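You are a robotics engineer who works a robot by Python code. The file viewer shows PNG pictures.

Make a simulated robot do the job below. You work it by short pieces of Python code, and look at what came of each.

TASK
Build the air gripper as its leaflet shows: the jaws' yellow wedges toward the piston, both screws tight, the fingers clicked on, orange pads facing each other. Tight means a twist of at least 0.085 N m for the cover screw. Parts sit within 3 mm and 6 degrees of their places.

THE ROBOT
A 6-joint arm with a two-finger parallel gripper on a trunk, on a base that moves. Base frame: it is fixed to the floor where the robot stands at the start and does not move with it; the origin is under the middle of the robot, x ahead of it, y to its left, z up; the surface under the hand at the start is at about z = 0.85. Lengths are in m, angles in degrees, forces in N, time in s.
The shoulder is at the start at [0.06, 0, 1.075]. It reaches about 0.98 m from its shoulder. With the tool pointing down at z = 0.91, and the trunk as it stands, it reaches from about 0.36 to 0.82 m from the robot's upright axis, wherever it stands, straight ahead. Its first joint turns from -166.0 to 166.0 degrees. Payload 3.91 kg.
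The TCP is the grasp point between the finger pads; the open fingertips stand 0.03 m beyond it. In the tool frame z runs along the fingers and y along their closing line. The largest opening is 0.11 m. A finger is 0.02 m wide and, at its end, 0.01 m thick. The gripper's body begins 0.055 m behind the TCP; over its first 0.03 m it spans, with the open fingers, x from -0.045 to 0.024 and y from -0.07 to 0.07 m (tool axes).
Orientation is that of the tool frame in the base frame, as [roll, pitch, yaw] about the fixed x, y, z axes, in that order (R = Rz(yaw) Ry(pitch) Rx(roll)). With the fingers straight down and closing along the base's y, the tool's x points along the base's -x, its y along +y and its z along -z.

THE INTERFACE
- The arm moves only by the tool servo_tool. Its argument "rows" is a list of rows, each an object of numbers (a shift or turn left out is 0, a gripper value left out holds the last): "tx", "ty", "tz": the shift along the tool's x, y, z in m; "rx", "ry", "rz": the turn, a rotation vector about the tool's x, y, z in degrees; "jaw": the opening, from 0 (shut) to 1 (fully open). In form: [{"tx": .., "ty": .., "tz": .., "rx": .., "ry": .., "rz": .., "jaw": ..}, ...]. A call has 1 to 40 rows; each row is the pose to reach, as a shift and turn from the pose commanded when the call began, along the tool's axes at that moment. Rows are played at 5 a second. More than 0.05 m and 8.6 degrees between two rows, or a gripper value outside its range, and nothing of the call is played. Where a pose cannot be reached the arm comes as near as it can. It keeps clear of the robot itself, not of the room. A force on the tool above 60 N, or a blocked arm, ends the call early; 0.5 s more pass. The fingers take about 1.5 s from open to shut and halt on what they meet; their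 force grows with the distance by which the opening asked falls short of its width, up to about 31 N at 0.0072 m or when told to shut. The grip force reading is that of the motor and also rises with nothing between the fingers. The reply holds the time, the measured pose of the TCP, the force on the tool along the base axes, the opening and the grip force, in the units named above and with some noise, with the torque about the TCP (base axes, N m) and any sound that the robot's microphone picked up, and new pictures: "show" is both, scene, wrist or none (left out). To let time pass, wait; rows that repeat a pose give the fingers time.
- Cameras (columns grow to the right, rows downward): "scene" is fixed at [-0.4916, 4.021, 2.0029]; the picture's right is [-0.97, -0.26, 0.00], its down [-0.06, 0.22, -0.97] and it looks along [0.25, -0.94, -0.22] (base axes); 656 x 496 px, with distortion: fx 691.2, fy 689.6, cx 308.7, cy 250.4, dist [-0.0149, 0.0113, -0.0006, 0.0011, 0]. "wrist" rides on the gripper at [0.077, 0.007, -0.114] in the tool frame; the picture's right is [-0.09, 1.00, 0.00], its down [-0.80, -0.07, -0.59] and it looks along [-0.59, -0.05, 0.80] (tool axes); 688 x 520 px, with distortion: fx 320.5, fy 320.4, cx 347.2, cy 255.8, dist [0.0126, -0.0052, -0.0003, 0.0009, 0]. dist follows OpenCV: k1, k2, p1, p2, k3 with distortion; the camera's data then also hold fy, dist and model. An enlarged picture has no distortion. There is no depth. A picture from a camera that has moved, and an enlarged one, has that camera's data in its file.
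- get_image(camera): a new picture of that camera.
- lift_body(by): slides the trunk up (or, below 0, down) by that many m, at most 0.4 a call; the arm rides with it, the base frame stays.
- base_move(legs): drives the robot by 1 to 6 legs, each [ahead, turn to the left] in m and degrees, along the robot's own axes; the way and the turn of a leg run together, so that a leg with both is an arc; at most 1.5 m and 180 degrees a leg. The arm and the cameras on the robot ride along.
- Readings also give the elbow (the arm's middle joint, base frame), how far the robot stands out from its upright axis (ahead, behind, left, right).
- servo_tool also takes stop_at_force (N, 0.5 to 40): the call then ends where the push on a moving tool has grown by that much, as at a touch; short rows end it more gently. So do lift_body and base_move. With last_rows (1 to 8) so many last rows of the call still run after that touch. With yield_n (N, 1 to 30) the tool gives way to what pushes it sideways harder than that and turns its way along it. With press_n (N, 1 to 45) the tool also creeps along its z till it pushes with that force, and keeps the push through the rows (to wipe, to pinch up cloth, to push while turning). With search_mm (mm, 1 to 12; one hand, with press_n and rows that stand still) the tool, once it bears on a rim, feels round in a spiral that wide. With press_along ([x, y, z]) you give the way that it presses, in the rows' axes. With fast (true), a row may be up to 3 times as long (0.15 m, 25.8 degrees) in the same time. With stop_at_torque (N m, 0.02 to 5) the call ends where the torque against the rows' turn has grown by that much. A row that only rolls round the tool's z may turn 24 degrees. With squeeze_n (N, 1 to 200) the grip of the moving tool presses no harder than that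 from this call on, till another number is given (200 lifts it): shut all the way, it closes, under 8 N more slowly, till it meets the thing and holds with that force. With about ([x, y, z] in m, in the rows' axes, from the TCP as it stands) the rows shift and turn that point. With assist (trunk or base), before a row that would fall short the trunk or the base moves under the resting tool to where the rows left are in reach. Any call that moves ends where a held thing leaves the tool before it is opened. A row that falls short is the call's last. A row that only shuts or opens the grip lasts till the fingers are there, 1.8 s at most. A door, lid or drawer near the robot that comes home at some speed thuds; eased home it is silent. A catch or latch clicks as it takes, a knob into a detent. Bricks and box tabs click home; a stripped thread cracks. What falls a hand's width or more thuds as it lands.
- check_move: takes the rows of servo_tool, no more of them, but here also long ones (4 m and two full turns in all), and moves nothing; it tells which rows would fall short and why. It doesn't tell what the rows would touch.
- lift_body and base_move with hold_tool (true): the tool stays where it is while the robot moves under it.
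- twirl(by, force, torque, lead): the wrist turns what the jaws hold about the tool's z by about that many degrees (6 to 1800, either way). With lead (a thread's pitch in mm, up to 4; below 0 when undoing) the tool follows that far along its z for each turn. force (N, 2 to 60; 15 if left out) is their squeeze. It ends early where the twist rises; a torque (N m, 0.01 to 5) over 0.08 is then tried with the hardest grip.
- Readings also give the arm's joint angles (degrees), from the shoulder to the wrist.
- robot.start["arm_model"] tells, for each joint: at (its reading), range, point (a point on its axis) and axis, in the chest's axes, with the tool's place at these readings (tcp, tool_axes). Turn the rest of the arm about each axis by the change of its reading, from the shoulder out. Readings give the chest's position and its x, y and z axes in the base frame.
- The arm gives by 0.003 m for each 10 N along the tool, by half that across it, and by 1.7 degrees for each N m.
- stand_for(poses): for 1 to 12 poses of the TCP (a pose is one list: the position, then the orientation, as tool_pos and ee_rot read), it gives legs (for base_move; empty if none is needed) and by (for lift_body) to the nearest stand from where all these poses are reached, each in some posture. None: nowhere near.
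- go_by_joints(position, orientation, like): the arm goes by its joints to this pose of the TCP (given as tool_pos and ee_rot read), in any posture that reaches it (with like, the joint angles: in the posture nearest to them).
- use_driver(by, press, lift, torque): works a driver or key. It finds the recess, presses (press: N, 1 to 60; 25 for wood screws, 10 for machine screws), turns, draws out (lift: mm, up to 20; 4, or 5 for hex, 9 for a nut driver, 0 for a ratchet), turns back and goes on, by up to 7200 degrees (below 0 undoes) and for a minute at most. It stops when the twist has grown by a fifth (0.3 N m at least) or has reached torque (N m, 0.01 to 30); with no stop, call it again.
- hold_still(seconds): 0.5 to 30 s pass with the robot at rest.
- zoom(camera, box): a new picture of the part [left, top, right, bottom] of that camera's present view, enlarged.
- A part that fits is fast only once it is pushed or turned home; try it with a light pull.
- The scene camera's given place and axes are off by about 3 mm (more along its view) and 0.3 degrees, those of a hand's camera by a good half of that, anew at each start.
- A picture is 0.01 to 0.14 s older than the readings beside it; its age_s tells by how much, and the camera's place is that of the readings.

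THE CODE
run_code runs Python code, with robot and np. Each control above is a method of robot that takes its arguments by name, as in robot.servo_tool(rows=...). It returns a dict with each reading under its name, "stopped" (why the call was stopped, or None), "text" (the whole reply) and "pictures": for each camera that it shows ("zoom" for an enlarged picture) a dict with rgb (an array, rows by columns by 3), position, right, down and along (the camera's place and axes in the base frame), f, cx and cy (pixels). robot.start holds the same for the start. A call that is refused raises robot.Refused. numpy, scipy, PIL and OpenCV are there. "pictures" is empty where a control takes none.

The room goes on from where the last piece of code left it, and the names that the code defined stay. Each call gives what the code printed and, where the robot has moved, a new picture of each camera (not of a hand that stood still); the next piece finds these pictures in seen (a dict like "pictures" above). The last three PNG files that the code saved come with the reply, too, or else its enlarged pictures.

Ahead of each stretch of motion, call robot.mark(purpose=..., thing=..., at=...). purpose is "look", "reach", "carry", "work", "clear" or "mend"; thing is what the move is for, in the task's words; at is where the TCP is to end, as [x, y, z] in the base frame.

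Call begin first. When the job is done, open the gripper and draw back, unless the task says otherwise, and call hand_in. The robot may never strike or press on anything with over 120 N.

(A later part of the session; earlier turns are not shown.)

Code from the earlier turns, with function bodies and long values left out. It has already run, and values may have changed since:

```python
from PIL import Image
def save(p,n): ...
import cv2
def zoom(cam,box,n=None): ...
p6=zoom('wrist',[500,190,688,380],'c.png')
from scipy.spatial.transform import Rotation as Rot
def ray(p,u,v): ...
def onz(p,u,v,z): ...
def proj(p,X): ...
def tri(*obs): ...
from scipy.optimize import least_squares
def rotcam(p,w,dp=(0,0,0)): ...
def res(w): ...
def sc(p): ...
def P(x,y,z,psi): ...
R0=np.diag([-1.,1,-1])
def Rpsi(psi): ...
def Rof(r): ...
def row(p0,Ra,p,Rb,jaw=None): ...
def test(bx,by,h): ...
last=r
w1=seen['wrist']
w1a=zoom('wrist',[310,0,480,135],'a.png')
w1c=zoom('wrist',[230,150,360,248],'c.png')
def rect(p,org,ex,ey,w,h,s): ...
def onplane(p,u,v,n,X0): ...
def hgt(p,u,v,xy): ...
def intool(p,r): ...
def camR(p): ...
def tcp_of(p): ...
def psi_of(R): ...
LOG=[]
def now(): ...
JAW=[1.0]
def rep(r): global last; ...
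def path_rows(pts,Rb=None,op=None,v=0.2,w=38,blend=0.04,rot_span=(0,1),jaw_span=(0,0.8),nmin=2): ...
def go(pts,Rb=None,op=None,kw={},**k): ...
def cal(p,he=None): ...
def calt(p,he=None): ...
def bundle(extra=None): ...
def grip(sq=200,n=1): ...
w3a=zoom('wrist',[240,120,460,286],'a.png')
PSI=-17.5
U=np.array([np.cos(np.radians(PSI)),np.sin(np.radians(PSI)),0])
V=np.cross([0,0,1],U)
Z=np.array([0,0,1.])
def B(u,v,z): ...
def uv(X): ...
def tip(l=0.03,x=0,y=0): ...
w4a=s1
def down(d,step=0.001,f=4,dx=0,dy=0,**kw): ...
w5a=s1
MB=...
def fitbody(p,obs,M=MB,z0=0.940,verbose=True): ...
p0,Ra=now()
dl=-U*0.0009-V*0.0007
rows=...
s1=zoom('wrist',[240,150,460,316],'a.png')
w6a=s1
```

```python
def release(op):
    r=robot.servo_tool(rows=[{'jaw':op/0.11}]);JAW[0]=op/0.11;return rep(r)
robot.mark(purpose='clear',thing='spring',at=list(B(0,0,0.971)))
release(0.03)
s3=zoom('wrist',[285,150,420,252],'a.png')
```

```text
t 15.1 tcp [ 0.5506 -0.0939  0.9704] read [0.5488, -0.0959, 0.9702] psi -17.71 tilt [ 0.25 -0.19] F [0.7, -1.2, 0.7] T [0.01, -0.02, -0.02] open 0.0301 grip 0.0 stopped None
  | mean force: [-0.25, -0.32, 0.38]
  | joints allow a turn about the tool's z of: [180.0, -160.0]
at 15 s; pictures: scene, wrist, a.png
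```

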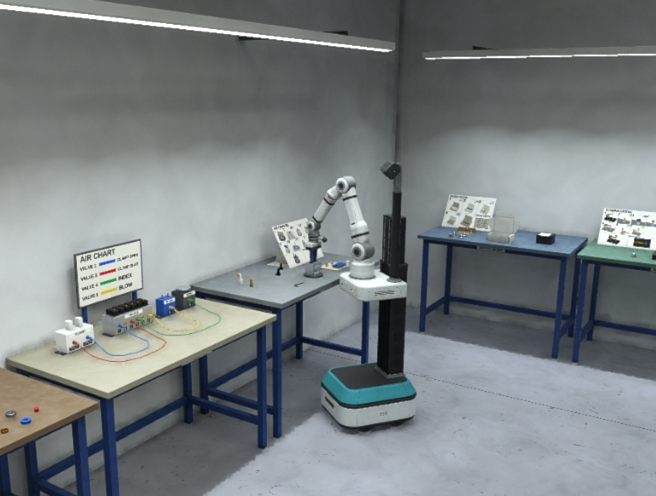

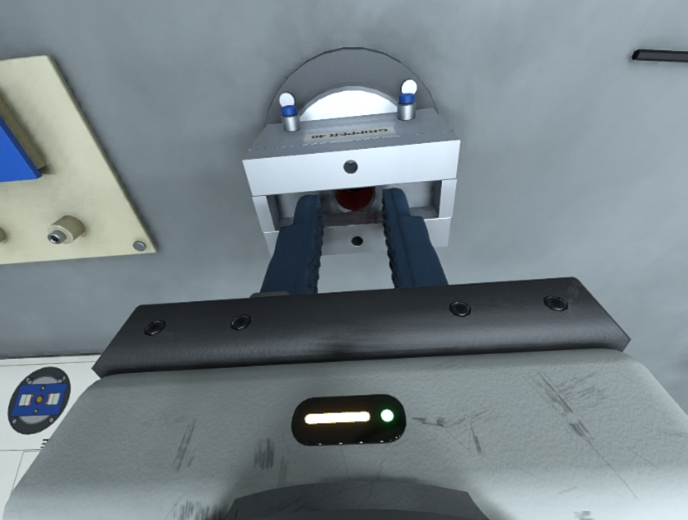

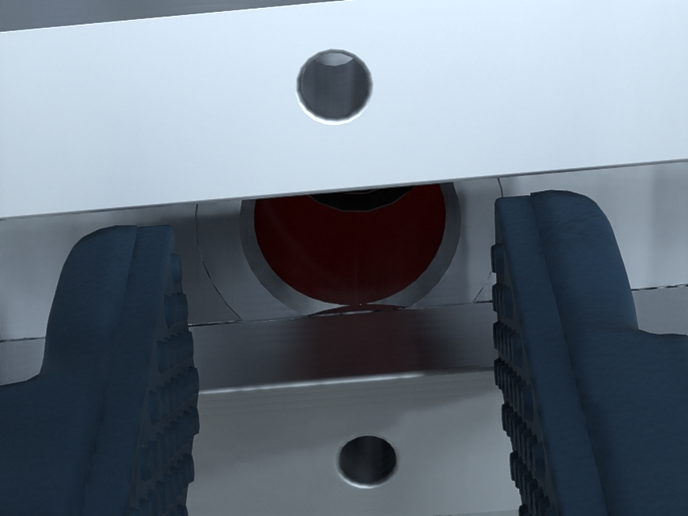

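```python
print('spring top',uv(onplane(cal(s3),360,212,U,B(9,0,0))))
print('floor',uv(onplane(cal(s3),240,320,U,B(10.4,0,0))))
for q in [(254,235),(445,220),(240,237),(460,218)]: print(uv(onz(cal(s3),*q,0.9255)))
print('piston',onz(cal(p6),562,414,0.851),onz(cal(p6),612,465,0.902))
ja=zoom('wrist',[600,320,688,380],'a.png')
q=cal(w1c)
print('jawA top',[onz(q,*a,0.892) for a in [(577,376),(600,401),(570,421),(547,395)]])
print('jawA base',[onz(q,*a,0.85) for a in [(509,340),(589,287),(626,333)]])
print('jawB top',[onz(q,*a,0.892) for a in [(66,227),(106,245),(93,271),(53,251)]])
print('jawB base',[onz(q,*a,0.85) for a in [(101,134),(164,167)]])
```

```text
spring top [9.     2.0978 0.9035]
floor [ 10.4    -11.805    0.9253]
[ 0.1557 -9.0625  0.9255]
[ 0.2518 11.3611  0.9255]
[  0.2537 -10.5819   0.9255]
[ 0.1641 12.9582  0.9255]
piston [0.8417 0.2621 0.851 ] [0.8386 0.2598 0.902 ]
jawA top [array([ 0.7571, -0.043 ,  0.892 ]), array([ 0.761 , -0.0331,  0.892 ]), array([ 0.7713, -0.0373,  0.892 ]), array([ 0.767 , -0.0474,  0.892 ])]
jawA base [array([ 0.7782, -0.0563,  0.85  ]), array([ 0.7498, -0.0438,  0.85  ]), array([ 0.7578, -0.026 ,  0.85  ])]
jawB top [array([ 0.786 , -0.1854,  0.892 ]), array([ 0.7857, -0.1742,  0.892 ]), array([ 0.795 , -0.1746,  0.892 ]), array([ 0.7947, -0.1861,  0.892 ])]
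jawB base [array([ 0.7777, -0.1893,  0.85  ]), array([ 0.7781, -0.17  ,  0.85  ])]
at 15 s; pictures: a.png
```

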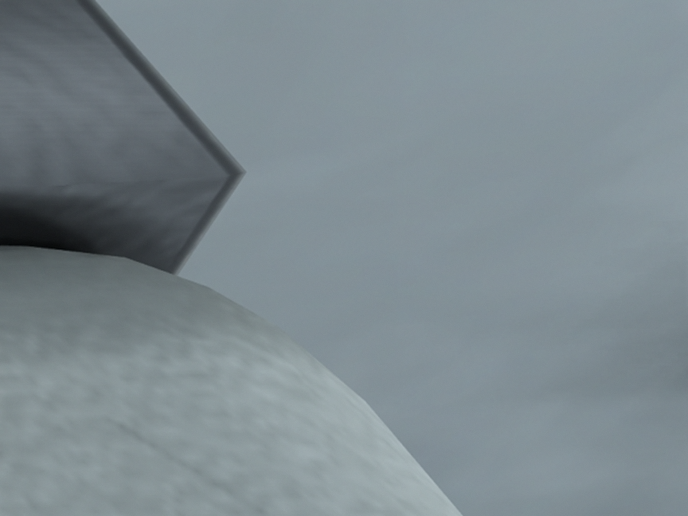

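```python
robot.mark(purpose='reach',thing='piston',at=[0.841,0.262,0.918])
go([B(0,0,1.02),[0.841,0.262,1.02],[0.841,0.262,0.955]],PSI,op=0.034,blend=0.05)
w7=robot.get_image(camera='wrist')['pictures']['wrist']
w7a=zoom('wrist',[270,130,440,300],'a.png')
s2=zoom('scene',[230,258,266,290],'b.png')
```

```text
t 19.0 tcp [0.8372 0.2632 0.9546] read [0.8394, 0.2638, 0.9543] psi -17.35 tilt [-0.43  0.36] F [-0.4, 0.6, -0.1] T [0.0, -0.02, -0.03] open 0.033 grip 0.1 stopped None
  | joints allow a turn about the tool's z of: [130.0, -200.0]
at 19 s; pictures: scene, wrist, a.png, b.png
```

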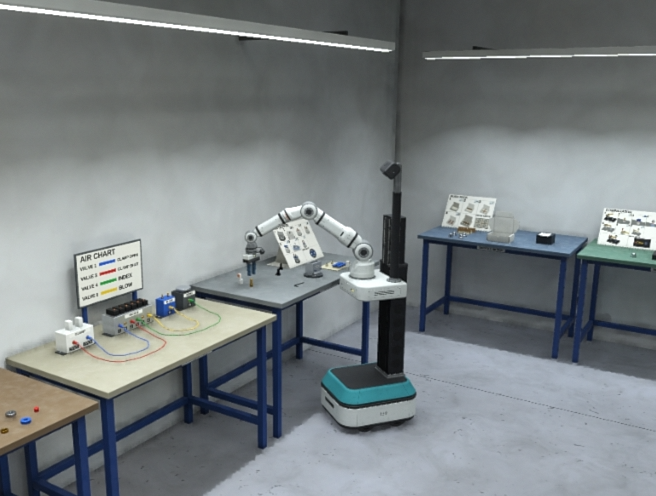

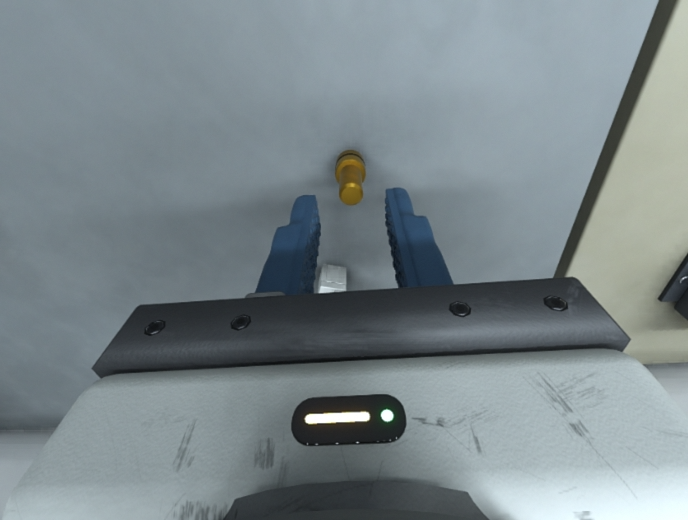

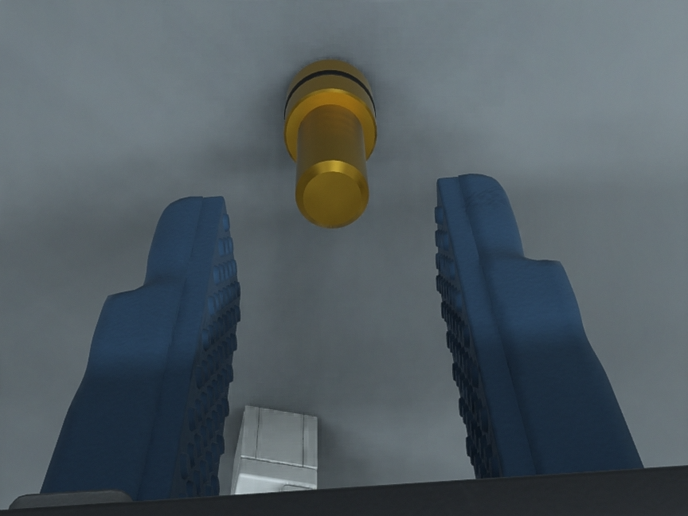

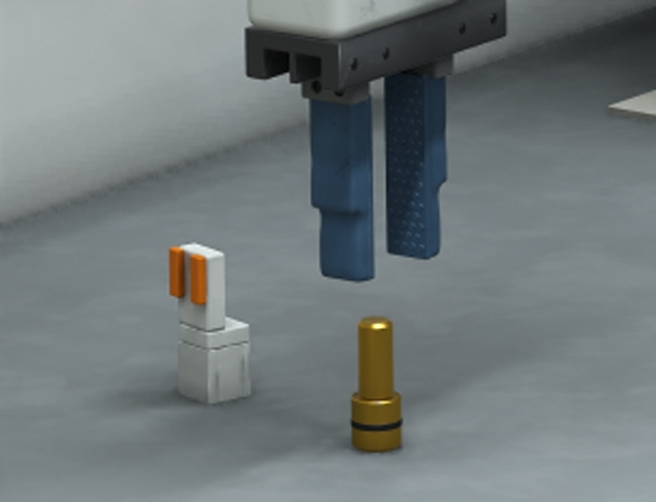

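```python
q=cal(w7a)
for z in (0.900,0.902,0.904): print(onz(q,332,199,z))
print('base front',onz(q,327,60,0.851)+U*0.01)
print('dia',np.linalg.norm(onz(q,284,130,0.869)-onz(q,377.5,125,0.869)),np.linalg.norm(onz(q,295,192,0.9)-onz(q,369,188,0.9)))
print(tri((q,332,199),(sc(s2),376,320)), proj(sc(s2),[tip(0.03,0,0.0215),tip(0.03,0,-0.0215)]))
def circ(c,r,n=48,ex=np.array([1,0,0.]),ey=np.array([0,1,0.])):
    a=np.linspace(0,2*np.pi,n+1)[:,None];return np.array(c)+r*np.cos(a)*ex+r*np.sin(a)*ey
def overlay(q,curves,n='a.png',col=(0,255,0),k=1):
    im=np.ascontiguousarray(q['rgb']).copy()
    if k!=1: im=np.clip(255*(im/255.)**(1/k),0,255).astype(np.uint8)
    for c in curves: cv2.polylines(im,[np.round(proj(q,c)*16).astype(np.int32)],False,col,1,cv2.LINE_AA,4)
    Image.fromarray(im).save(n)
X=onz(q,332,199,0.902)
overlay(q,[circ([X[0],X[1],z],r) for z,r in((0.902,0.0055),(0.9005,0.007),(0.869,0.01),(0.851,0.01))])
```

```text
[0.841  0.2616 0.9   ]
[0.8401 0.2619 0.902 ]
[0.8392 0.2622 0.904 ]
base front [0.8405 0.2621 0.851 ]
dia 0.019967674689195712 0.013899636385998558
(array([0.8412, 0.2622, 0.9027]), [1.34, 1.34]) [[354.0153 281.1363]
 [419.1316 257.7557]]
at 19 s; pictures: a.png
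```

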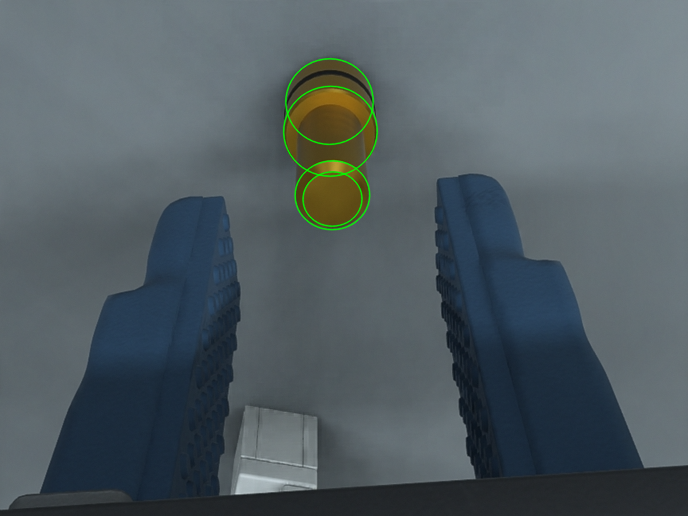

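```python
go([[0.8402,0.262,0.937],[0.8402,0.262,0.918]],PSI,op=0.026,v=0.07)
print(tip())
```

```text
t 20.2 tcp [0.8436 0.2589 0.9193] read [0.8449, 0.2591, 0.9182] psi -17.34 tilt [ 0.21 -0.05] F [-0.4, 0.5, -0.3] T [0.0, 0.01, -0.02] open 0.0271 grip 0.1 stopped None
  | joints allow a turn about the tool's z of: [130.0, -200.0]
[0.8437 0.2588 0.8893]
at 20 s; pictures: scene, wrist
```

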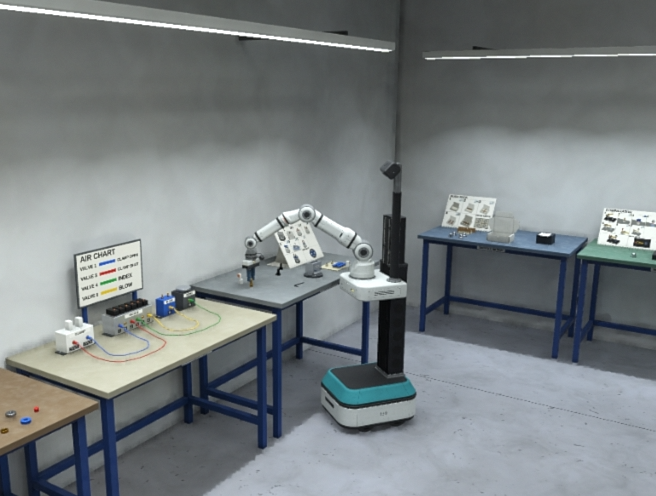

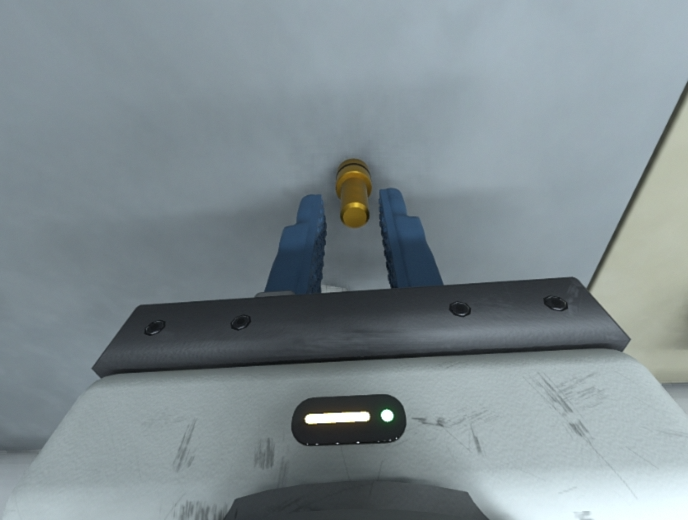

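```python
w8a=zoom('wrist',[290,140,420,240],'a.png');print(w8a['age_s'])
s2=zoom('scene',[230,258,266,290],'b.png')
print(now(),last['joint angles'],LOG[-2][0]['joint angles'],last['chest position'],LOG[-2][0]['chest position'],last['chest axes'],LOG[-2][0]['chest axes'],LOG[-3][0]['chest axes'])
AM=robot.start['arm_model']
def fk(r):
    q=np.array(r['joint angles'])-np.array(AM['at']);R=np.eye(3);t=np.zeros(3)
    for a,pt,ax in zip(q,AM['point'],AM['axis']):
        ax=np.array(ax)
        if np.linalg.norm(ax)<.5: continue
        Ri=Rot.from_rotvec(ax/np.linalg.norm(ax)*np.radians(a)).as_matrix();ti=pt-Ri@np.array(pt)
        t=t+R@ti;R=R@Ri
    Rc=np.array(r['chest axes']).T
    return np.array(r['chest position'])+Rc@(R@AM['tcp']+t)
for r,p,R in LOG: print(((np.array(r['tool_pos'])-p)*1000).round(1),((fk(r)-p)*1000).round(1),np.degrees(Rot.from_matrix(Rof(r)@R.T).as_rotvec()).round(2))
```

```text
0.105
(array([0.8436, 0.2589, 0.9193]), array([[-0.9546,  0.298 ,  0.0036],
       [ 0.298 ,  0.9546, -0.0009],
       [-0.0037,  0.0002, -1.    ]])) [18.7, 50.9, 0.0, 72.9, -0.1, 55.9, 33.8] [18.5, 48.1, 0.0, 72.4, 0.5, 59.7, 33.7] [0.1574, 0.0373, 1.0749] [0.1574, 0.0373, 1.0749] [[0.8174, 0.5761, -0.0002], [-0.5761, 0.8174, 0.0], [0.0002, 0.0001, 1.0]] [[0.8174, 0.5761, -0.0002], [-0.5761, 0.8174, 0.0], [0.0002, 0.0001, 1.0]] [[0.8173, 0.5762, 0.0], [-0.5762, 0.8173, 0.0], [0.0, 0.0, 1.0]]
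[-0.6 -0.5 -0.5] [-0.3 -0.8  0.3] [0.07 0.05 0.12]
[ 1.1  0.8 -0.9] [ 0.5  0.1 -1.2] [0.08 0.11 0.09]
[ 1.2  0.8 -0.7] [ 0.7 -0.  -0.9] [0.16 0.07 0.09]
[-0.4 -0.6 -0.7] [-0.1 -0.9 -1. ] [ 0.03 -0.06  0.05]
[ 0.7 -0.7  0. ] [ 0.8 -1.3  0.4] [-0.04 -0.06  0.12]
[-0.5  0.1 -1.5] [-0.4 -0.2 -0.6] [-0.02  0.03  0.12]
[-1.8 -1.9 -0.2] [-0.6 -0.8 -0.7] [ 0.08 -0.14  0.1 ]
[-1.8 -2.  -0.2] [-0.5 -1.5 -0.7] [ 0.07 -0.13  0.11]
[ 2.2  0.6 -0.3] [ 1.1 -0.4 -0.8] [-0.12  0.01  0.25]
[ 1.3  0.2 -1.1] [-0.6  0.9 -0.8] [ 0.03 -0.21  0.04]
at 20 s; pictures: a.png, b.png
```

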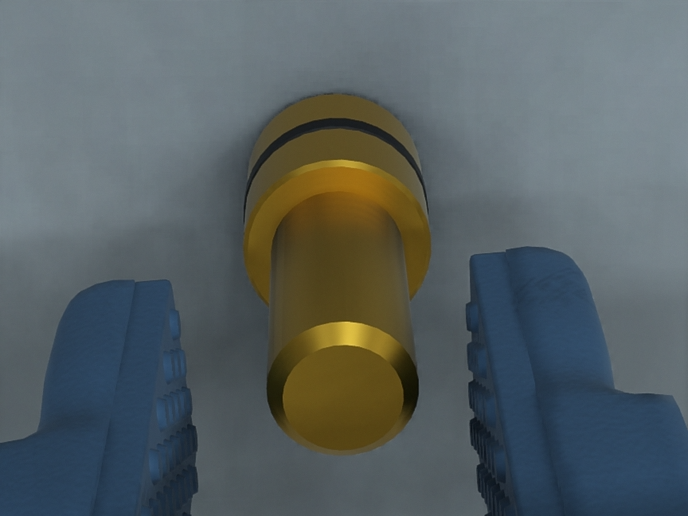

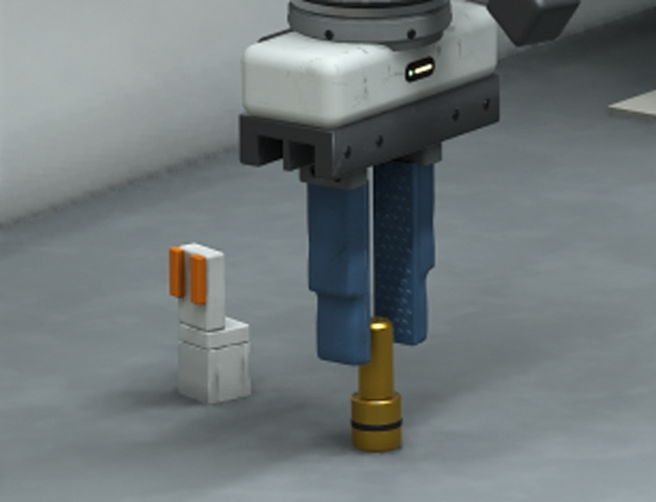

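```python
def comp(cmd,meas,tgt):
    dp=meas[1].T@(np.array(tgt[0])-meas[0]);dR=meas[1].T@tgt[1]
    return cmd[0]+cmd[1]@dp,cmd[1]@dR
m0=tcp_of(w1);M=[(p,R) for r,p,R in LOG]
cmd=((m0[0]+np.array([0.6026,-0.1144,1.1992]))/2,Rpsi(35.17))
CM=[]
cmd=comp(cmd,m0,([0.407,-0.209,0.94],Rpsi(-17.2)));CM.append(cmd)
cmd=comp(cmd,M[0],([0.4052,-0.2113,0.8955],Rpsi(-17.2)));CM+=[cmd,cmd]
cmd=comp(cmd,M[2],([0.5491,-0.0943,0.997],Rpsi(-17.4)));CM.append(cmd)
cmd=comp(cmd,M[3],(B(0,0,0.974),Rpsi(PSI)));CM.append(cmd)
cmd=(np.r_[cmd[0][:2],0.9705],cmd[1]);CM.append(cmd)
cmd=(np.r_[(cmd[0]+dl)[:2],0.9703],cmd[1]);CM+=[cmd,cmd]
cmd=comp(cmd,M[7],([0.841,0.262,0.955],Rpsi(PSI)));CM.append(cmd)
cmd=comp(cmd,M[8],([0.8402,0.262,0.918],Rpsi(PSI)));CM.append(cmd)
CH=(np.array([0.1573,0.0371,1.0749]),Rot.from_euler('z',np.degrees(np.arctan2(0.5761,0.8174)),degrees=True).as_matrix())
def fkq(q):
    q=np.array(q)-np.array(AM['at']);R=np.eye(3);t=np.zeros(3)
    for a,pt,ax in zip(q,AM['point'],AM['axis']):
        ax=np.array(ax)
        if np.linalg.norm(ax)<.5: continue
        Ri=Rot.from_rotvec(ax/np.linalg.norm(ax)*np.radians(a)).as_matrix();ti=pt-Ri@np.array(pt)
        t=t+R@ti;R=R@Ri
    return CH[0]+CH[1]@(R@AM['tcp']+t),CH[1]@R@R0
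JI=[0,1,3,4,5,6]
def ik(p,R,q0):
    def f(x):
        q=np.zeros(7);q[JI]=x;a,b=fkq(q);return np.r_[(a-p)*1000,Rot.from_matrix(b@R.T).as_rotvec()*300]
    return least_squares(f,np.array(q0)[JI] if len(q0)==7 else q0).x
qp=np.array([60.4,5.1,101,0,74,-60.4])
for (r,p,R),c in zip(LOG,CM):
    qc=ik(*c,r['joint angles']);pm=(p+np.array(r['tool_pos'])+fk(r))/3
    print(((pm-c[0])*1000).round(1),'lag',(np.array(r['joint angles'])[JI]-qc).round(2),'moved',(qc-qp).round(1));qp=qc
print(cmd[0],psi_of(cmd[1]),np.degrees(cmd[1][:2,2]))
print(onz(cal(w8a),343.5,397.5,0.902),onz(calt(w8a),343.5,397.5,0.0168)*1000)
```

```text
[-0.9 -0.4  0.3] lag [ 0.09 -0.07 -0.1  -0.28  0.27  0.14] moved [ 29.2   9.4  36.4   0.1 -45.9  23.1]
[-0.2 -0.3  0.2] lag [-0.04  0.17 -0.25 -0.44  0.41  0.44] moved [ 0.4  7.   0.8  0.2 -7.8 -0.6]
[-0.2 -0.2  0. ] lag [-0.04  0.17 -0.25 -0.44  0.41  0.44] moved [0. 0. 0. 0. 0. 0.]
[-0.8  0.4  0.3] lag [ 0.03 -0.05  0.09 -0.04  0.01 -0.12] moved [-29.2 -10.6  -9.   -0.3  19.4  29.7]
[-0.3 -0.3  0.2] lag [ 0.09 -0.14  0.1  -0.12 -0.27  0.12] moved [ 0.1  3.1  0.7  0.2 -3.5 -0. ]
[ 0.7  1.2 -0.4] lag [-0.21 -0.07  0.18 -0.12 -0.43  0.43] moved [ 0.   0.3  0.1  0.  -0.4 -0. ]
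[ 0.   0.5 -0.2] lag [-0.14 -0.    0.14 -0.12 -0.35  0.25] moved [ 0.1 -0.1  0.1  0.  -0.1 -0.1]
[ 0.1  0.2 -0.2] lag [-0.04 -0.    0.14 -0.12 -0.45  0.25] moved [ 0. -0.  0.  0. -0.  0.]
[-1.2  2.1 -1.4] lag [-0.09  0.07  0.15  0.21 -0.1  -0.14] moved [-42.5  33.8 -57.8   0.2  24.2  42.3]
[ 1.2 -0.6 -0.4] lag [ 0.07  0.02  0.03  0.17 -0.11 -0.45] moved [ 0.   2.8  0.6 -0.6 -3.8  0.4]
[0.8427 0.2599 0.919 ] -17.55683196479082 [ 0.2993 -0.1388]
[0.8418 0.2609 0.902 ] [ 2.7146  1.394  16.8   ]
at 20 s; pictures: none, as the robot has not moved
```

```python
CMD=[cmd[0].copy(),cmd[1].copy()]
def est():
    r,p,R=LOG[-1];return (p+np.array(r['tool_pos'])+fk(r)+np.array([0,0,0.0011]))/3,Rot.from_matrix([R,R,Rof(r)]).mean().as_matrix()
def servo(poses,sync=0.0,check=True,**kw):
    rows=[row(CMD[0],CMD[1],*q) for q in poses]
    if check:
        c=robot.check_move(rows=rows)['text']
        if 'every row is in reach' not in c: raise RuntimeError('NOT MOVED '+c)
    r=robot.servo_tool(rows=rows,**kw);rep(r)
    for q in poses:
        if len(q)>2 and q[2] is not None: JAW[0]=q[2]
    p,R=est()
    if r['stopped'] or 'press_n' in kw or 'yield_n' in kw:
        if 'yield_n' in kw or 'search_mm' in kw: CMD[0]=p.copy()
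        else: CMD[0]=np.r_[np.array(poses[-1][0])[:2],p[2]]
        CMD[1]=R if 'yield_n' in kw else poses[-1][1]
    else:
        CMD[0]=np.array(poses[-1][0],float);CMD[1]=poses[-1][1]
        e=p-CMD[0];w=Rot.from_matrix(R@CMD[1].T).as_rotvec()
        print('   err mm',(e*1000).round(1),'deg',np.degrees(w).round(2))
        CMD[0]=CMD[0]+sync*e;CMD[1]=Rot.from_rotvec(w*sync*0.7).as_matrix()@CMD[1]
    return r
def path(pts,Rb=None,op=None,v=0.2,w=38,blend=0.04,rot_span=(0,1),jaw_span=(0,0.8),nmin=2,start=None):
    p0,Ra=CMD if start is None else start
    if Rb is None: Rb=Ra
    elif np.isscalar(Rb): Rb=Rpsi(Rb)
    W=[p0]+[np.array(q,float) for q in pts];D=[W[0]]
    for i in range(1,len(W)-1):
        a,b,c=W[i-1],W[i],W[i+1]
        la=min(blend,np.linalg.norm(b-a)/2);lc=min(blend,np.linalg.norm(c-b)/2)
        s=b+(a-b)/np.linalg.norm(a-b)*la;e=b+(c-b)/np.linalg.norm(c-b)*lc
        for t in np.linspace(0,1,12): D.append((1-t)**2*s+2*t*(1-t)*b+t*t*e)
    D.append(W[-1]);D=np.array(D)
    S=np.r_[0,np.cumsum(np.linalg.norm(np.diff(D,axis=0),axis=1))];Lt=S[-1]
    rv=Rot.from_matrix(Ra.T@Rb).as_rotvec();ang=np.degrees(np.linalg.norm(rv))
    n=int(min(40,max(nmin,np.ceil(5*1.3*Lt/v),np.ceil(5*1.3*ang/w/(rot_span[1]-rot_span[0])))))
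    tt=np.linspace(0,1,400);vel=np.clip(np.minimum(tt,1-tt)/0.22,0,1);ss=np.cumsum(vel);ss/=ss[-1];out=[]
    for k in range(1,n+1):
        s=np.interp(k/n,tt,ss);p=np.array([np.interp(s*Lt,S,D[:,j]) for j in range(3)])
        a=np.clip((s-rot_span[0])/(rot_span[1]-rot_span[0]),0,1);j=None
        if op is not None:
            b=np.clip((k/n-jaw_span[0])/(jaw_span[1]-jaw_span[0]),0,1);j=JAW[0]+(op/0.11-JAW[0])*b
        out.append((p,Ra@Rot.from_rotvec(rv*a).as_matrix(),j))
    return out
def go(pts,Rb=None,op=None,kw={},sync=0.2,**k): return servo(path(pts,Rb,op,**k),sync=sync,**kw)
def tip(l=0.03,x=0,y=0):
    p,R=est();return p+R@np.array([x,y,l])
g=np.array([0.8408,0.2615,0.918])
servo([(g,Rpsi(PSI),0.02/0.11),(g,Rpsi(PSI),0.0)],squeeze_n=20)
w9a=zoom('wrist',[290,140,420,240],'a.png')
```

```text
t 21.3 tcp [0.8408 0.2611 0.9188] read [0.8404, 0.2622, 0.9188] psi -17.37 tilt [-0.2  -0.22] F [0.2, 0.2, 0.0] T [0.0, 0.06, -0.02] open 0.0132 grip 19.0 stopped None
  | joints allow a turn about the tool's z of: [130.0, -200.0]
   err mm [-0.1  0.1  0.9] deg [-0.2   0.18  0.16]
at 21 s; pictures: scene, wrist, a.png
```

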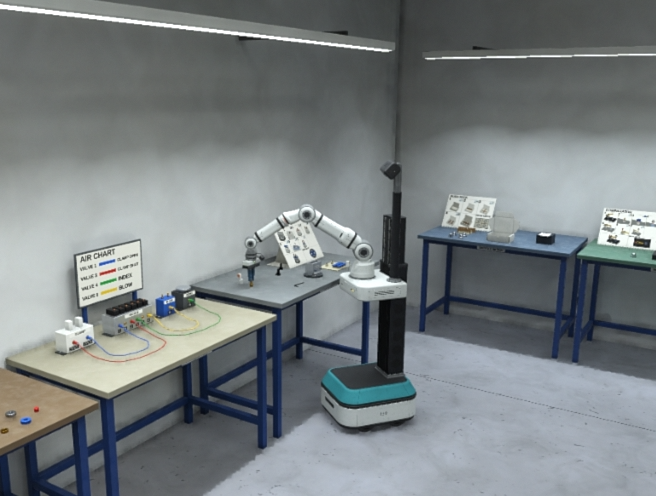

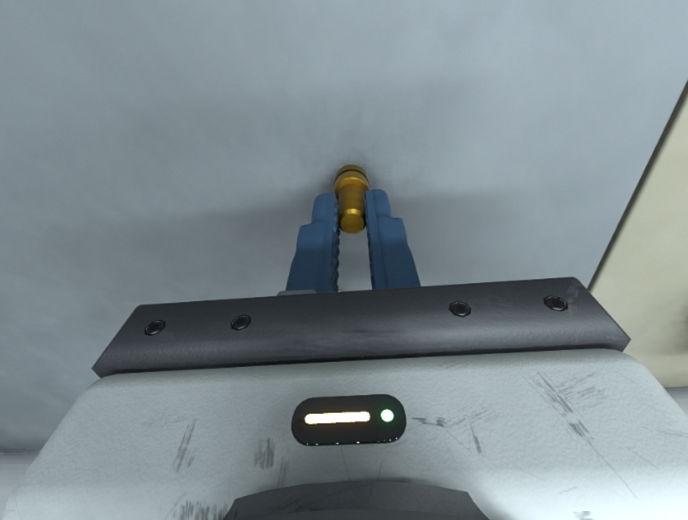

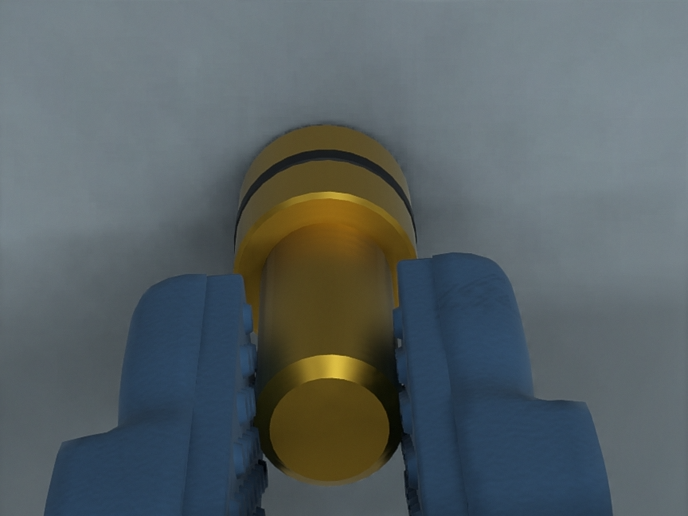

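```python
print(onz(calt(w9a),329.5,429.5,0.0168)*1000, onz(calt(w9a),322,124,0.0678)*1000)
robot.mark(purpose='carry',thing='piston',at=list(B(0,0,0.972)))
go([[0.8408,0.2615,0.98],B(60,100,1.05),B(0.3,0.3,1.05),B(0.3,0.3,1.015)],PSI,blend=0.05)
w10=zoom('wrist',[255,120,445,263],'a.png')
s2=zoom('scene',[300,248,326,268],'b.png')
```

```text
[-0.4955 -0.12   16.8   ] [ 9.0379  0.4649 67.8   ]
t 25.3 tcp [ 0.5503 -0.0955  1.0147] read [0.5504, -0.0943, 1.0161] psi -17.33 tilt [-0.24 -0.12] F [0.3, 0.0, -2.1] T [0.0, 0.0, -0.02] open 0.0132 grip 19.0 stopped None
  | joints allow a turn about the tool's z of: [180.0, -160.0]
   err mm [-0.1 -1.5  1. ] deg [-0.14  0.21  0.18]
at 25 s; pictures: scene, wrist, a.png, b.png
```

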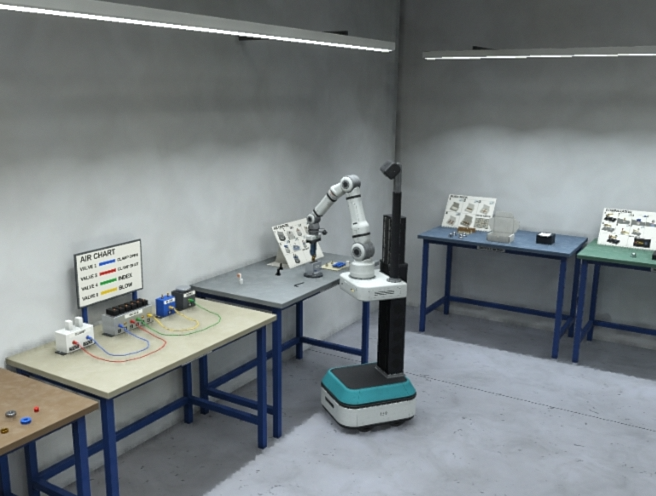

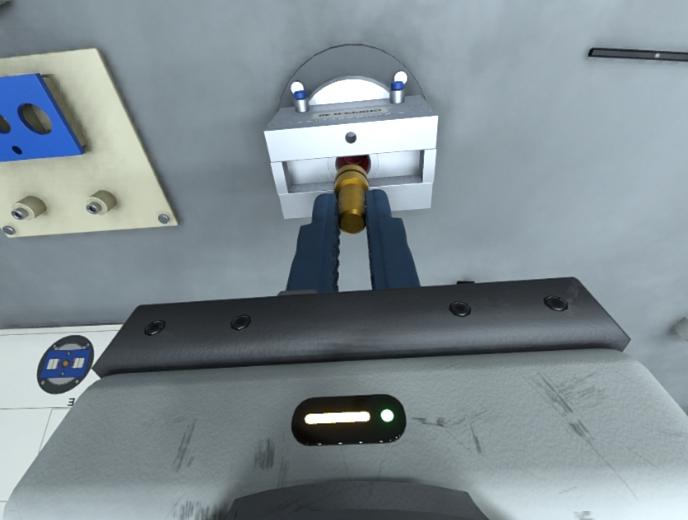

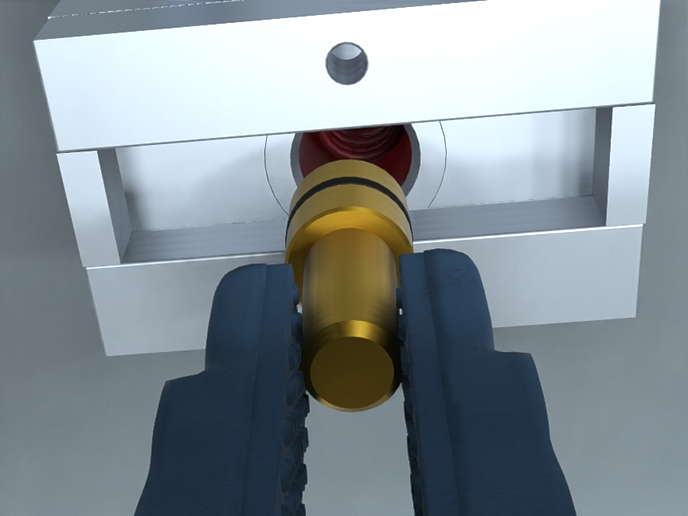

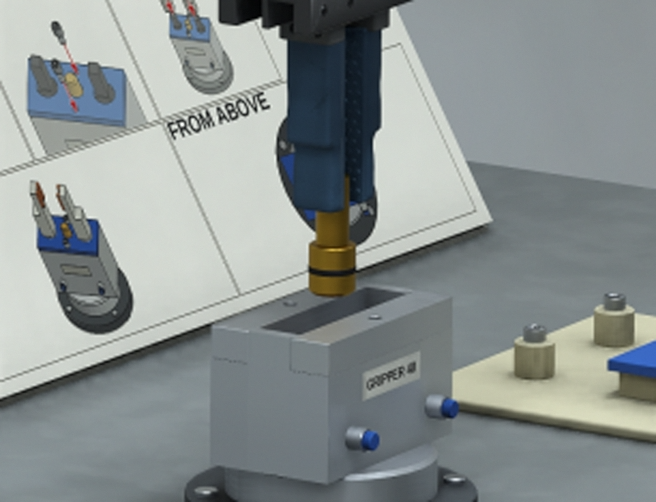

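```python
x=fitbody(w10,dict(sFR=(97,150),sFL=(613,106),sBL=(607,226),sBR=(121,263),BL=(636,316),BR=(107,356),FR=(34,41)))
def relpt(p,x,pt):
    t,R=tcp_of(p);X=uv(t+R@np.array(pt));return np.array([X[0]-x[0],X[1]-x[1],X[2]-x[2]*1e-3]).round(4)
print(relpt(w10,x,[-0.0008,0.0001,0.0688]),relpt(w10,x,[-0.0005,0,0.0168]))
s2=zoom('scene',[306,256,320,266],'b.png')
```

```text
body off (u,v,z,yaw) [-0.1  -0.11 -1.91  0.1 ] rms 0.34
[ 1.2372 -1.433   0.9478] [ 1.1081 -1.3617  0.9998]
at 25 s; pictures: b.png
```

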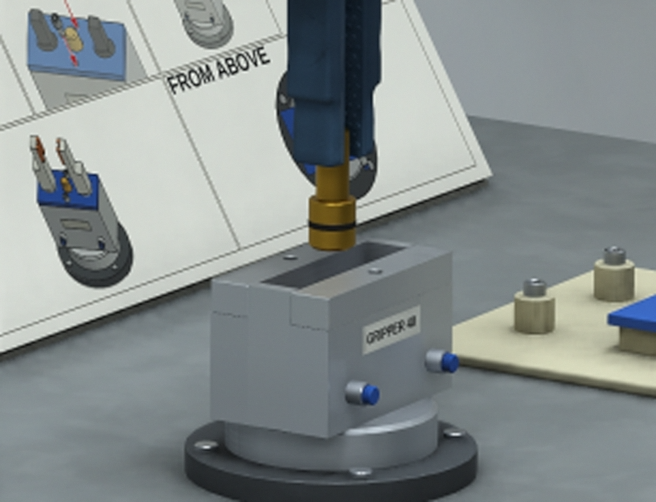

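```python
def lower(du,dv,zs,f=5,Rb=None,**kw):
    b=CMD[0]+(U*du+V*dv)*1e-3;R=CMD[1] if Rb is None else Rb
    return servo([(np.r_[b[:2],z],R) for z in zs],stop_at_force=f,**kw)
lower(-1.0,1.0,[1.0135,1.0115,1.010,1.0085,1.007,1.004,1.000,0.997,0.995,0.993,0.990,0.986,0.982,0.978,0.975,0.9735,0.9725,0.9722])
w11=zoom('wrist',[240,150,460,316],'a.png')
s2=zoom('scene',[306,256,320,266],'b.png')
```

```text
t 29.1 tcp [ 0.5496 -0.0926  0.9723] read [0.5502, -0.0917, 0.9728] psi -17.35 tilt [-0.21 -0.2 ] F [-2.9, -1.4, 1.0] T [-0.07, 0.11, -0.03] open 0.0132 grip 18.7 stopped None
  | joints allow a turn about the tool's z of: [180.0, -160.0]
   err mm [-0.1  0.4  0.6] deg [-0.17  0.16  0.14]
at 29 s; pictures: scene, wrist, a.png, b.png
```

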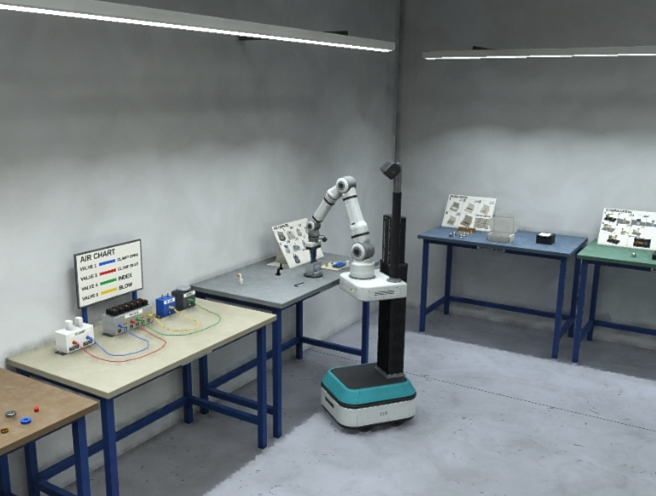

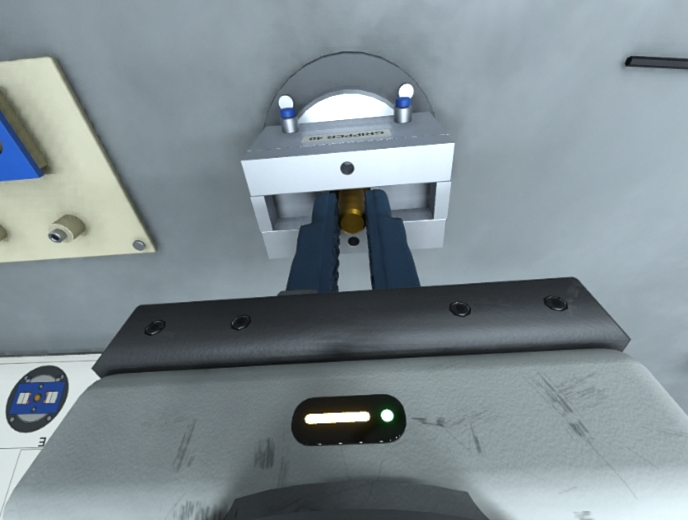

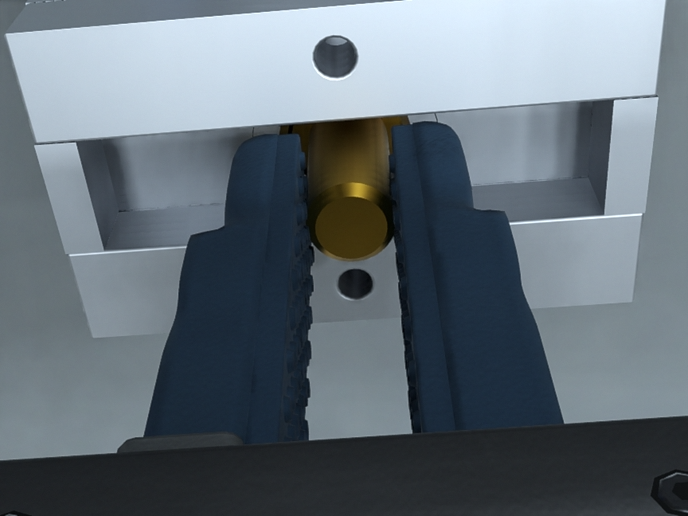

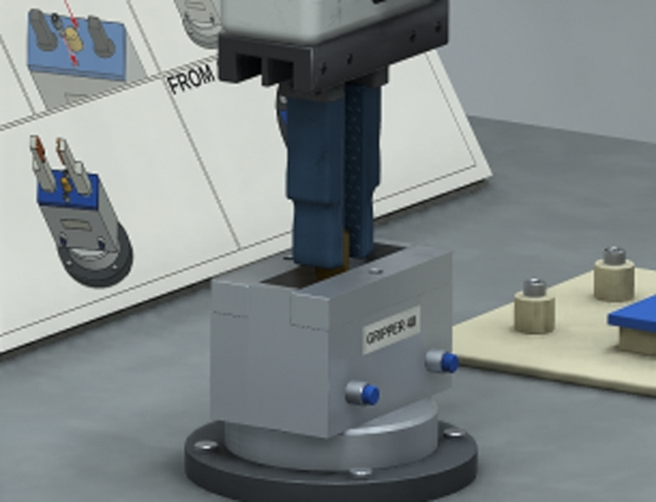

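```python
def release(op): return servo([(CMD[0],CMD[1],op/0.11)],check=False)
def grip(sq): return servo([(CMD[0],CMD[1],0.0)],check=False,squeeze_n=sq)
robot.mark(purpose='clear',thing='piston',at=list(B(0,0,1.01)))
release(0.028)
w12=zoom('wrist',[240,150,460,316],'a.png')
s2=zoom('scene',[306,256,320,266],'b.png')
```

```text
t 30.0 tcp [ 0.5494 -0.0922  0.9724] read [0.5495, -0.0921, 0.9719] psi -17.37 tilt [ 0.21 -0.17] F [0.0, 0.3, -0.3] T [-0.02, -0.03, 0.01] open 0.0281 grip 0.0 stopped None
  | mean force: [-0.36, -0.33, 0.62]
  | joints allow a turn about the tool's z of: [180.0, -160.0]
   err mm [-0.5  0.7  0. ] deg [-0.12 -0.23  0.13]
at 30 s; pictures: scene, wrist, a.png, b.png
```

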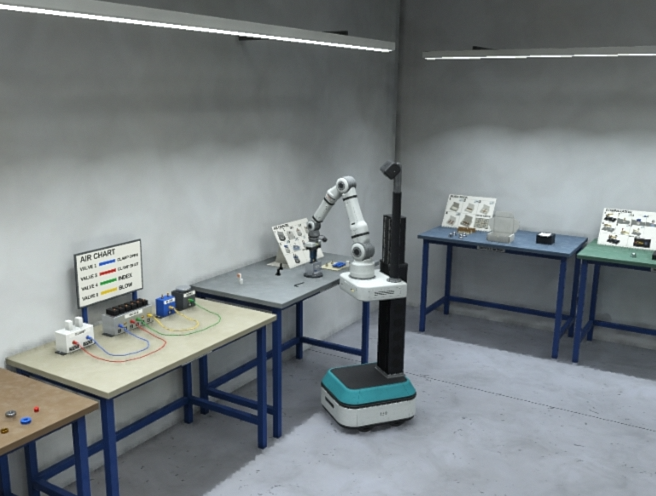

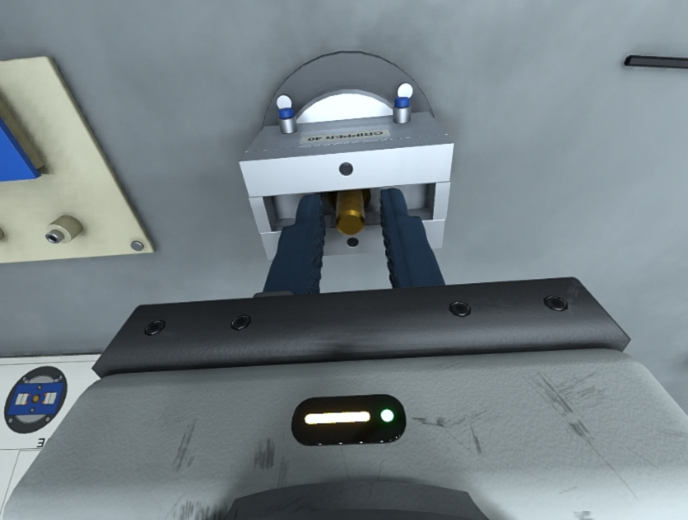

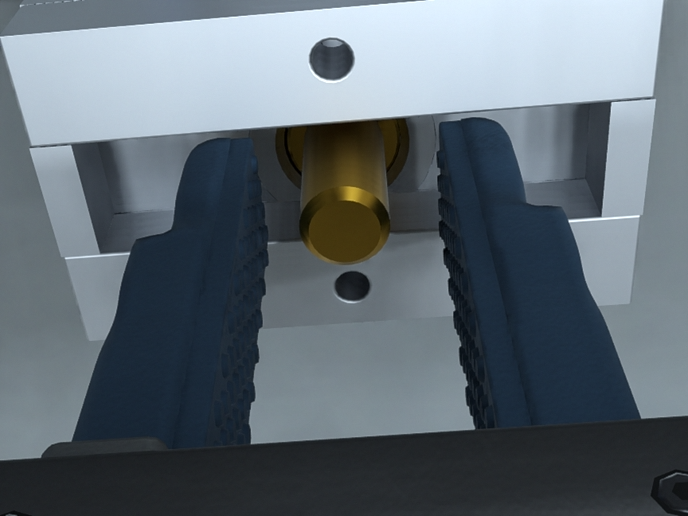

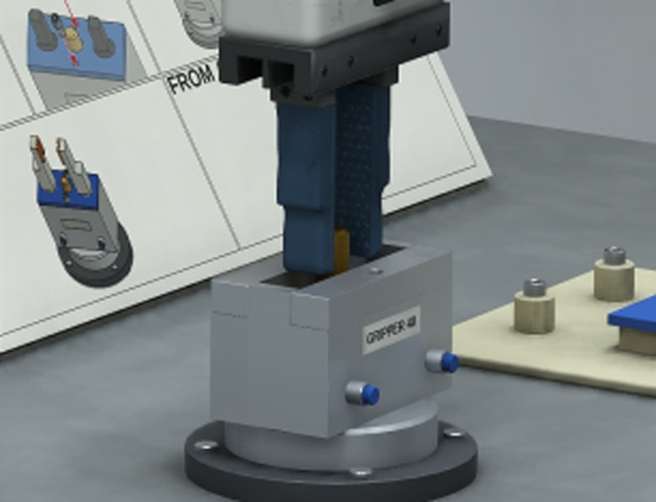

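```python
fitbody(w12,dict(sFR=(71,144),sFL=(611,101),sBL=(602,218),sBR=(99,255),BL=(630,304),BR=(87,341),FR=(0,37)))
robot.mark(purpose='reach',thing='jaw',at=[0.764,-0.040,0.905])
go([B(0,0,1.025),[0.764,-0.040,1.01],[0.764,-0.040,0.945]],-23.5,op=0.03,blend=0.04,rot_span=(0.15,0.9))
w13=zoom('wrist',[285,130,420,232]);overlay(w13,[],'a.png',k=1.8)
s2=zoom('scene',[268,254,300,280],'b.png')
```

```text
body off (u,v,z,yaw) [-0.18 -0.01 -0.   -0.01] rms 0.73
t 32.7 tcp [ 0.7653 -0.0402  0.9449] read [0.7649, -0.041, 0.9447] psi -23.39 tilt [-0.08  0.08] F [-0.6, -0.6, 0.0] T [0.01, -0.05, 0.0] open 0.0309 grip 0.1 stopped None
  | joints allow a turn about the tool's z of: [160.0, -180.0]
   err mm [ 1.  -0.7  0.1] deg [0.06 0.09 0.1 ]
at 33 s; pictures: scene, wrist, a.png, b.png
```

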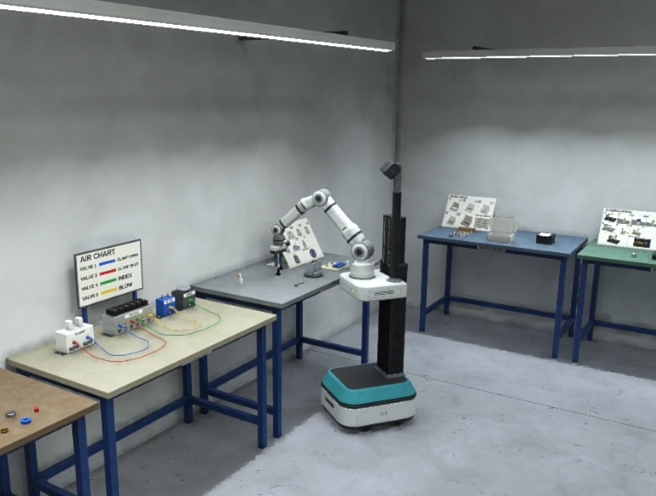

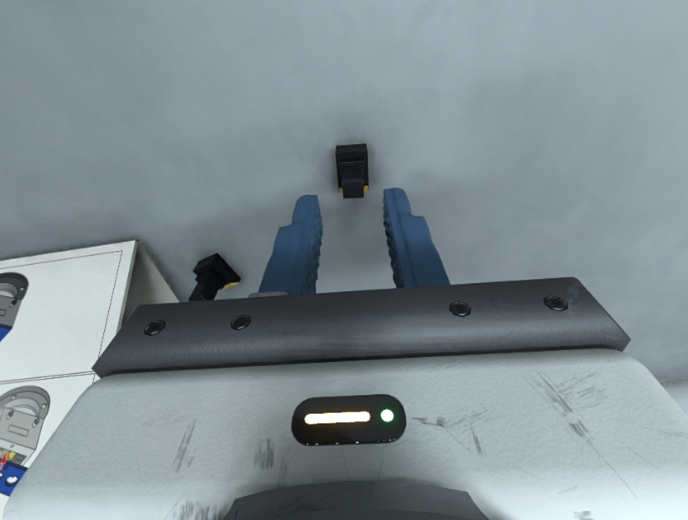

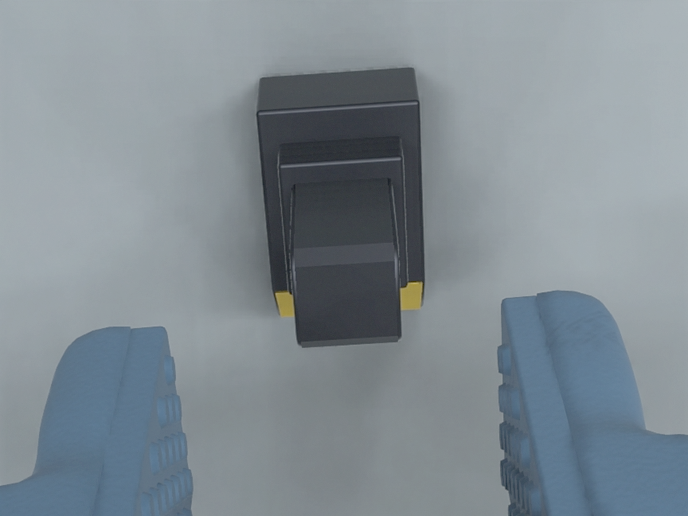

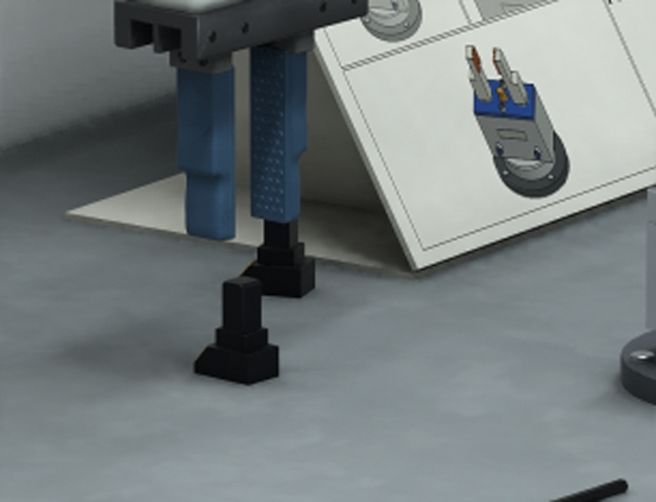

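```python
q=cal(w13)
a,b=onz(q,259,78,0.85),onz(q,415,67,0.85);print(a,b,np.linalg.norm(a-b),np.degrees(np.arctan2(-(b-a)[0],(b-a)[1])))
ey=(b-a)/np.linalg.norm(b-a);ex=np.cross(ey,Z);o=(a+b)/2
t1,t2=onplane(q,257,114,ex,o),onplane(q,420,102,ex,o);print(t1,t2,np.degrees(np.arctan2(-(t2-t1)[0],(t2-t1)[1])))
def loc(X): return np.array([(X-o)@ex,(X-o)@ey,X[2]-0.85]).round(4)*1000
h1=t1[2]
print('wedge start',loc(onz(q,274,292,h1)),loc(onz(q,424,281,h1)))
print('collar foot',loc(onz(q,279,143,h1)),loc(onz(q,400,136,h1)))
cf=onz(q,279,143,h1);ct=onplane(q,279,166,ex,cf);print('collar top',loc(ct))
print('post foot',loc(onz(q,294,184,ct[2])),loc(onz(q,391,178,ct[2])))
pf=onz(q,294,184,ct[2]);pt=onplane(q,294,250,ex,pf);print('post ch',loc(pt))
for z in (0.892,0.894): print([loc(onz(q,*a,z)) for a in[(294,267),(398,260),(401,336),(297,342)]])
print('wedge end',loc(onz(q,281,317,0.854)),loc(onz(q,422,309,0.854)))
w13b=zoom('wrist',[165,235,275,318]);overlay(w13b,[],'a.png',k=1.8)
print('leaflet corner',onz(cal(robot.get_image(camera='wrist')['pictures']['wrist']),136,240,0.853))
```

```text
[ 0.7507 -0.0434  0.85  ] [ 0.7589 -0.0253  0.85  ] 0.019869126646005122 -24.41225630155415
[ 0.7507 -0.0432  0.8638] [ 0.7589 -0.0253  0.8636] -24.41225630155428
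wedge start [23.1 -9.7 13.8] [22.9  9.6 13.8]
collar foot [ 3.7 -7.4 13.8] [ 3.9  7.3 13.8]
collar top [ 3.7 -7.3 21.6]
post foot [ 6.  -5.7 21.6] [ 6.1  5.8 21.6]
post ch [ 6.  -5.5 41.2]
[array([ 7.6, -5.6, 42. ]), array([ 7.6,  5.7, 42. ]), array([16.7,  5.7, 42. ]), array([16.6, -6. , 42. ])]
[array([ 6.8, -5.5, 44. ]), array([ 6.8,  5.7, 44. ]), array([15.7,  5.7, 44. ]), array([15.6, -5.9, 44. ])]
wedge end [31.2 -9.6  4. ] [31.4  9.6  4. ]
leaflet corner [ 0.7396 -0.213   0.853 ]
at 33 s; pictures: a.png
```

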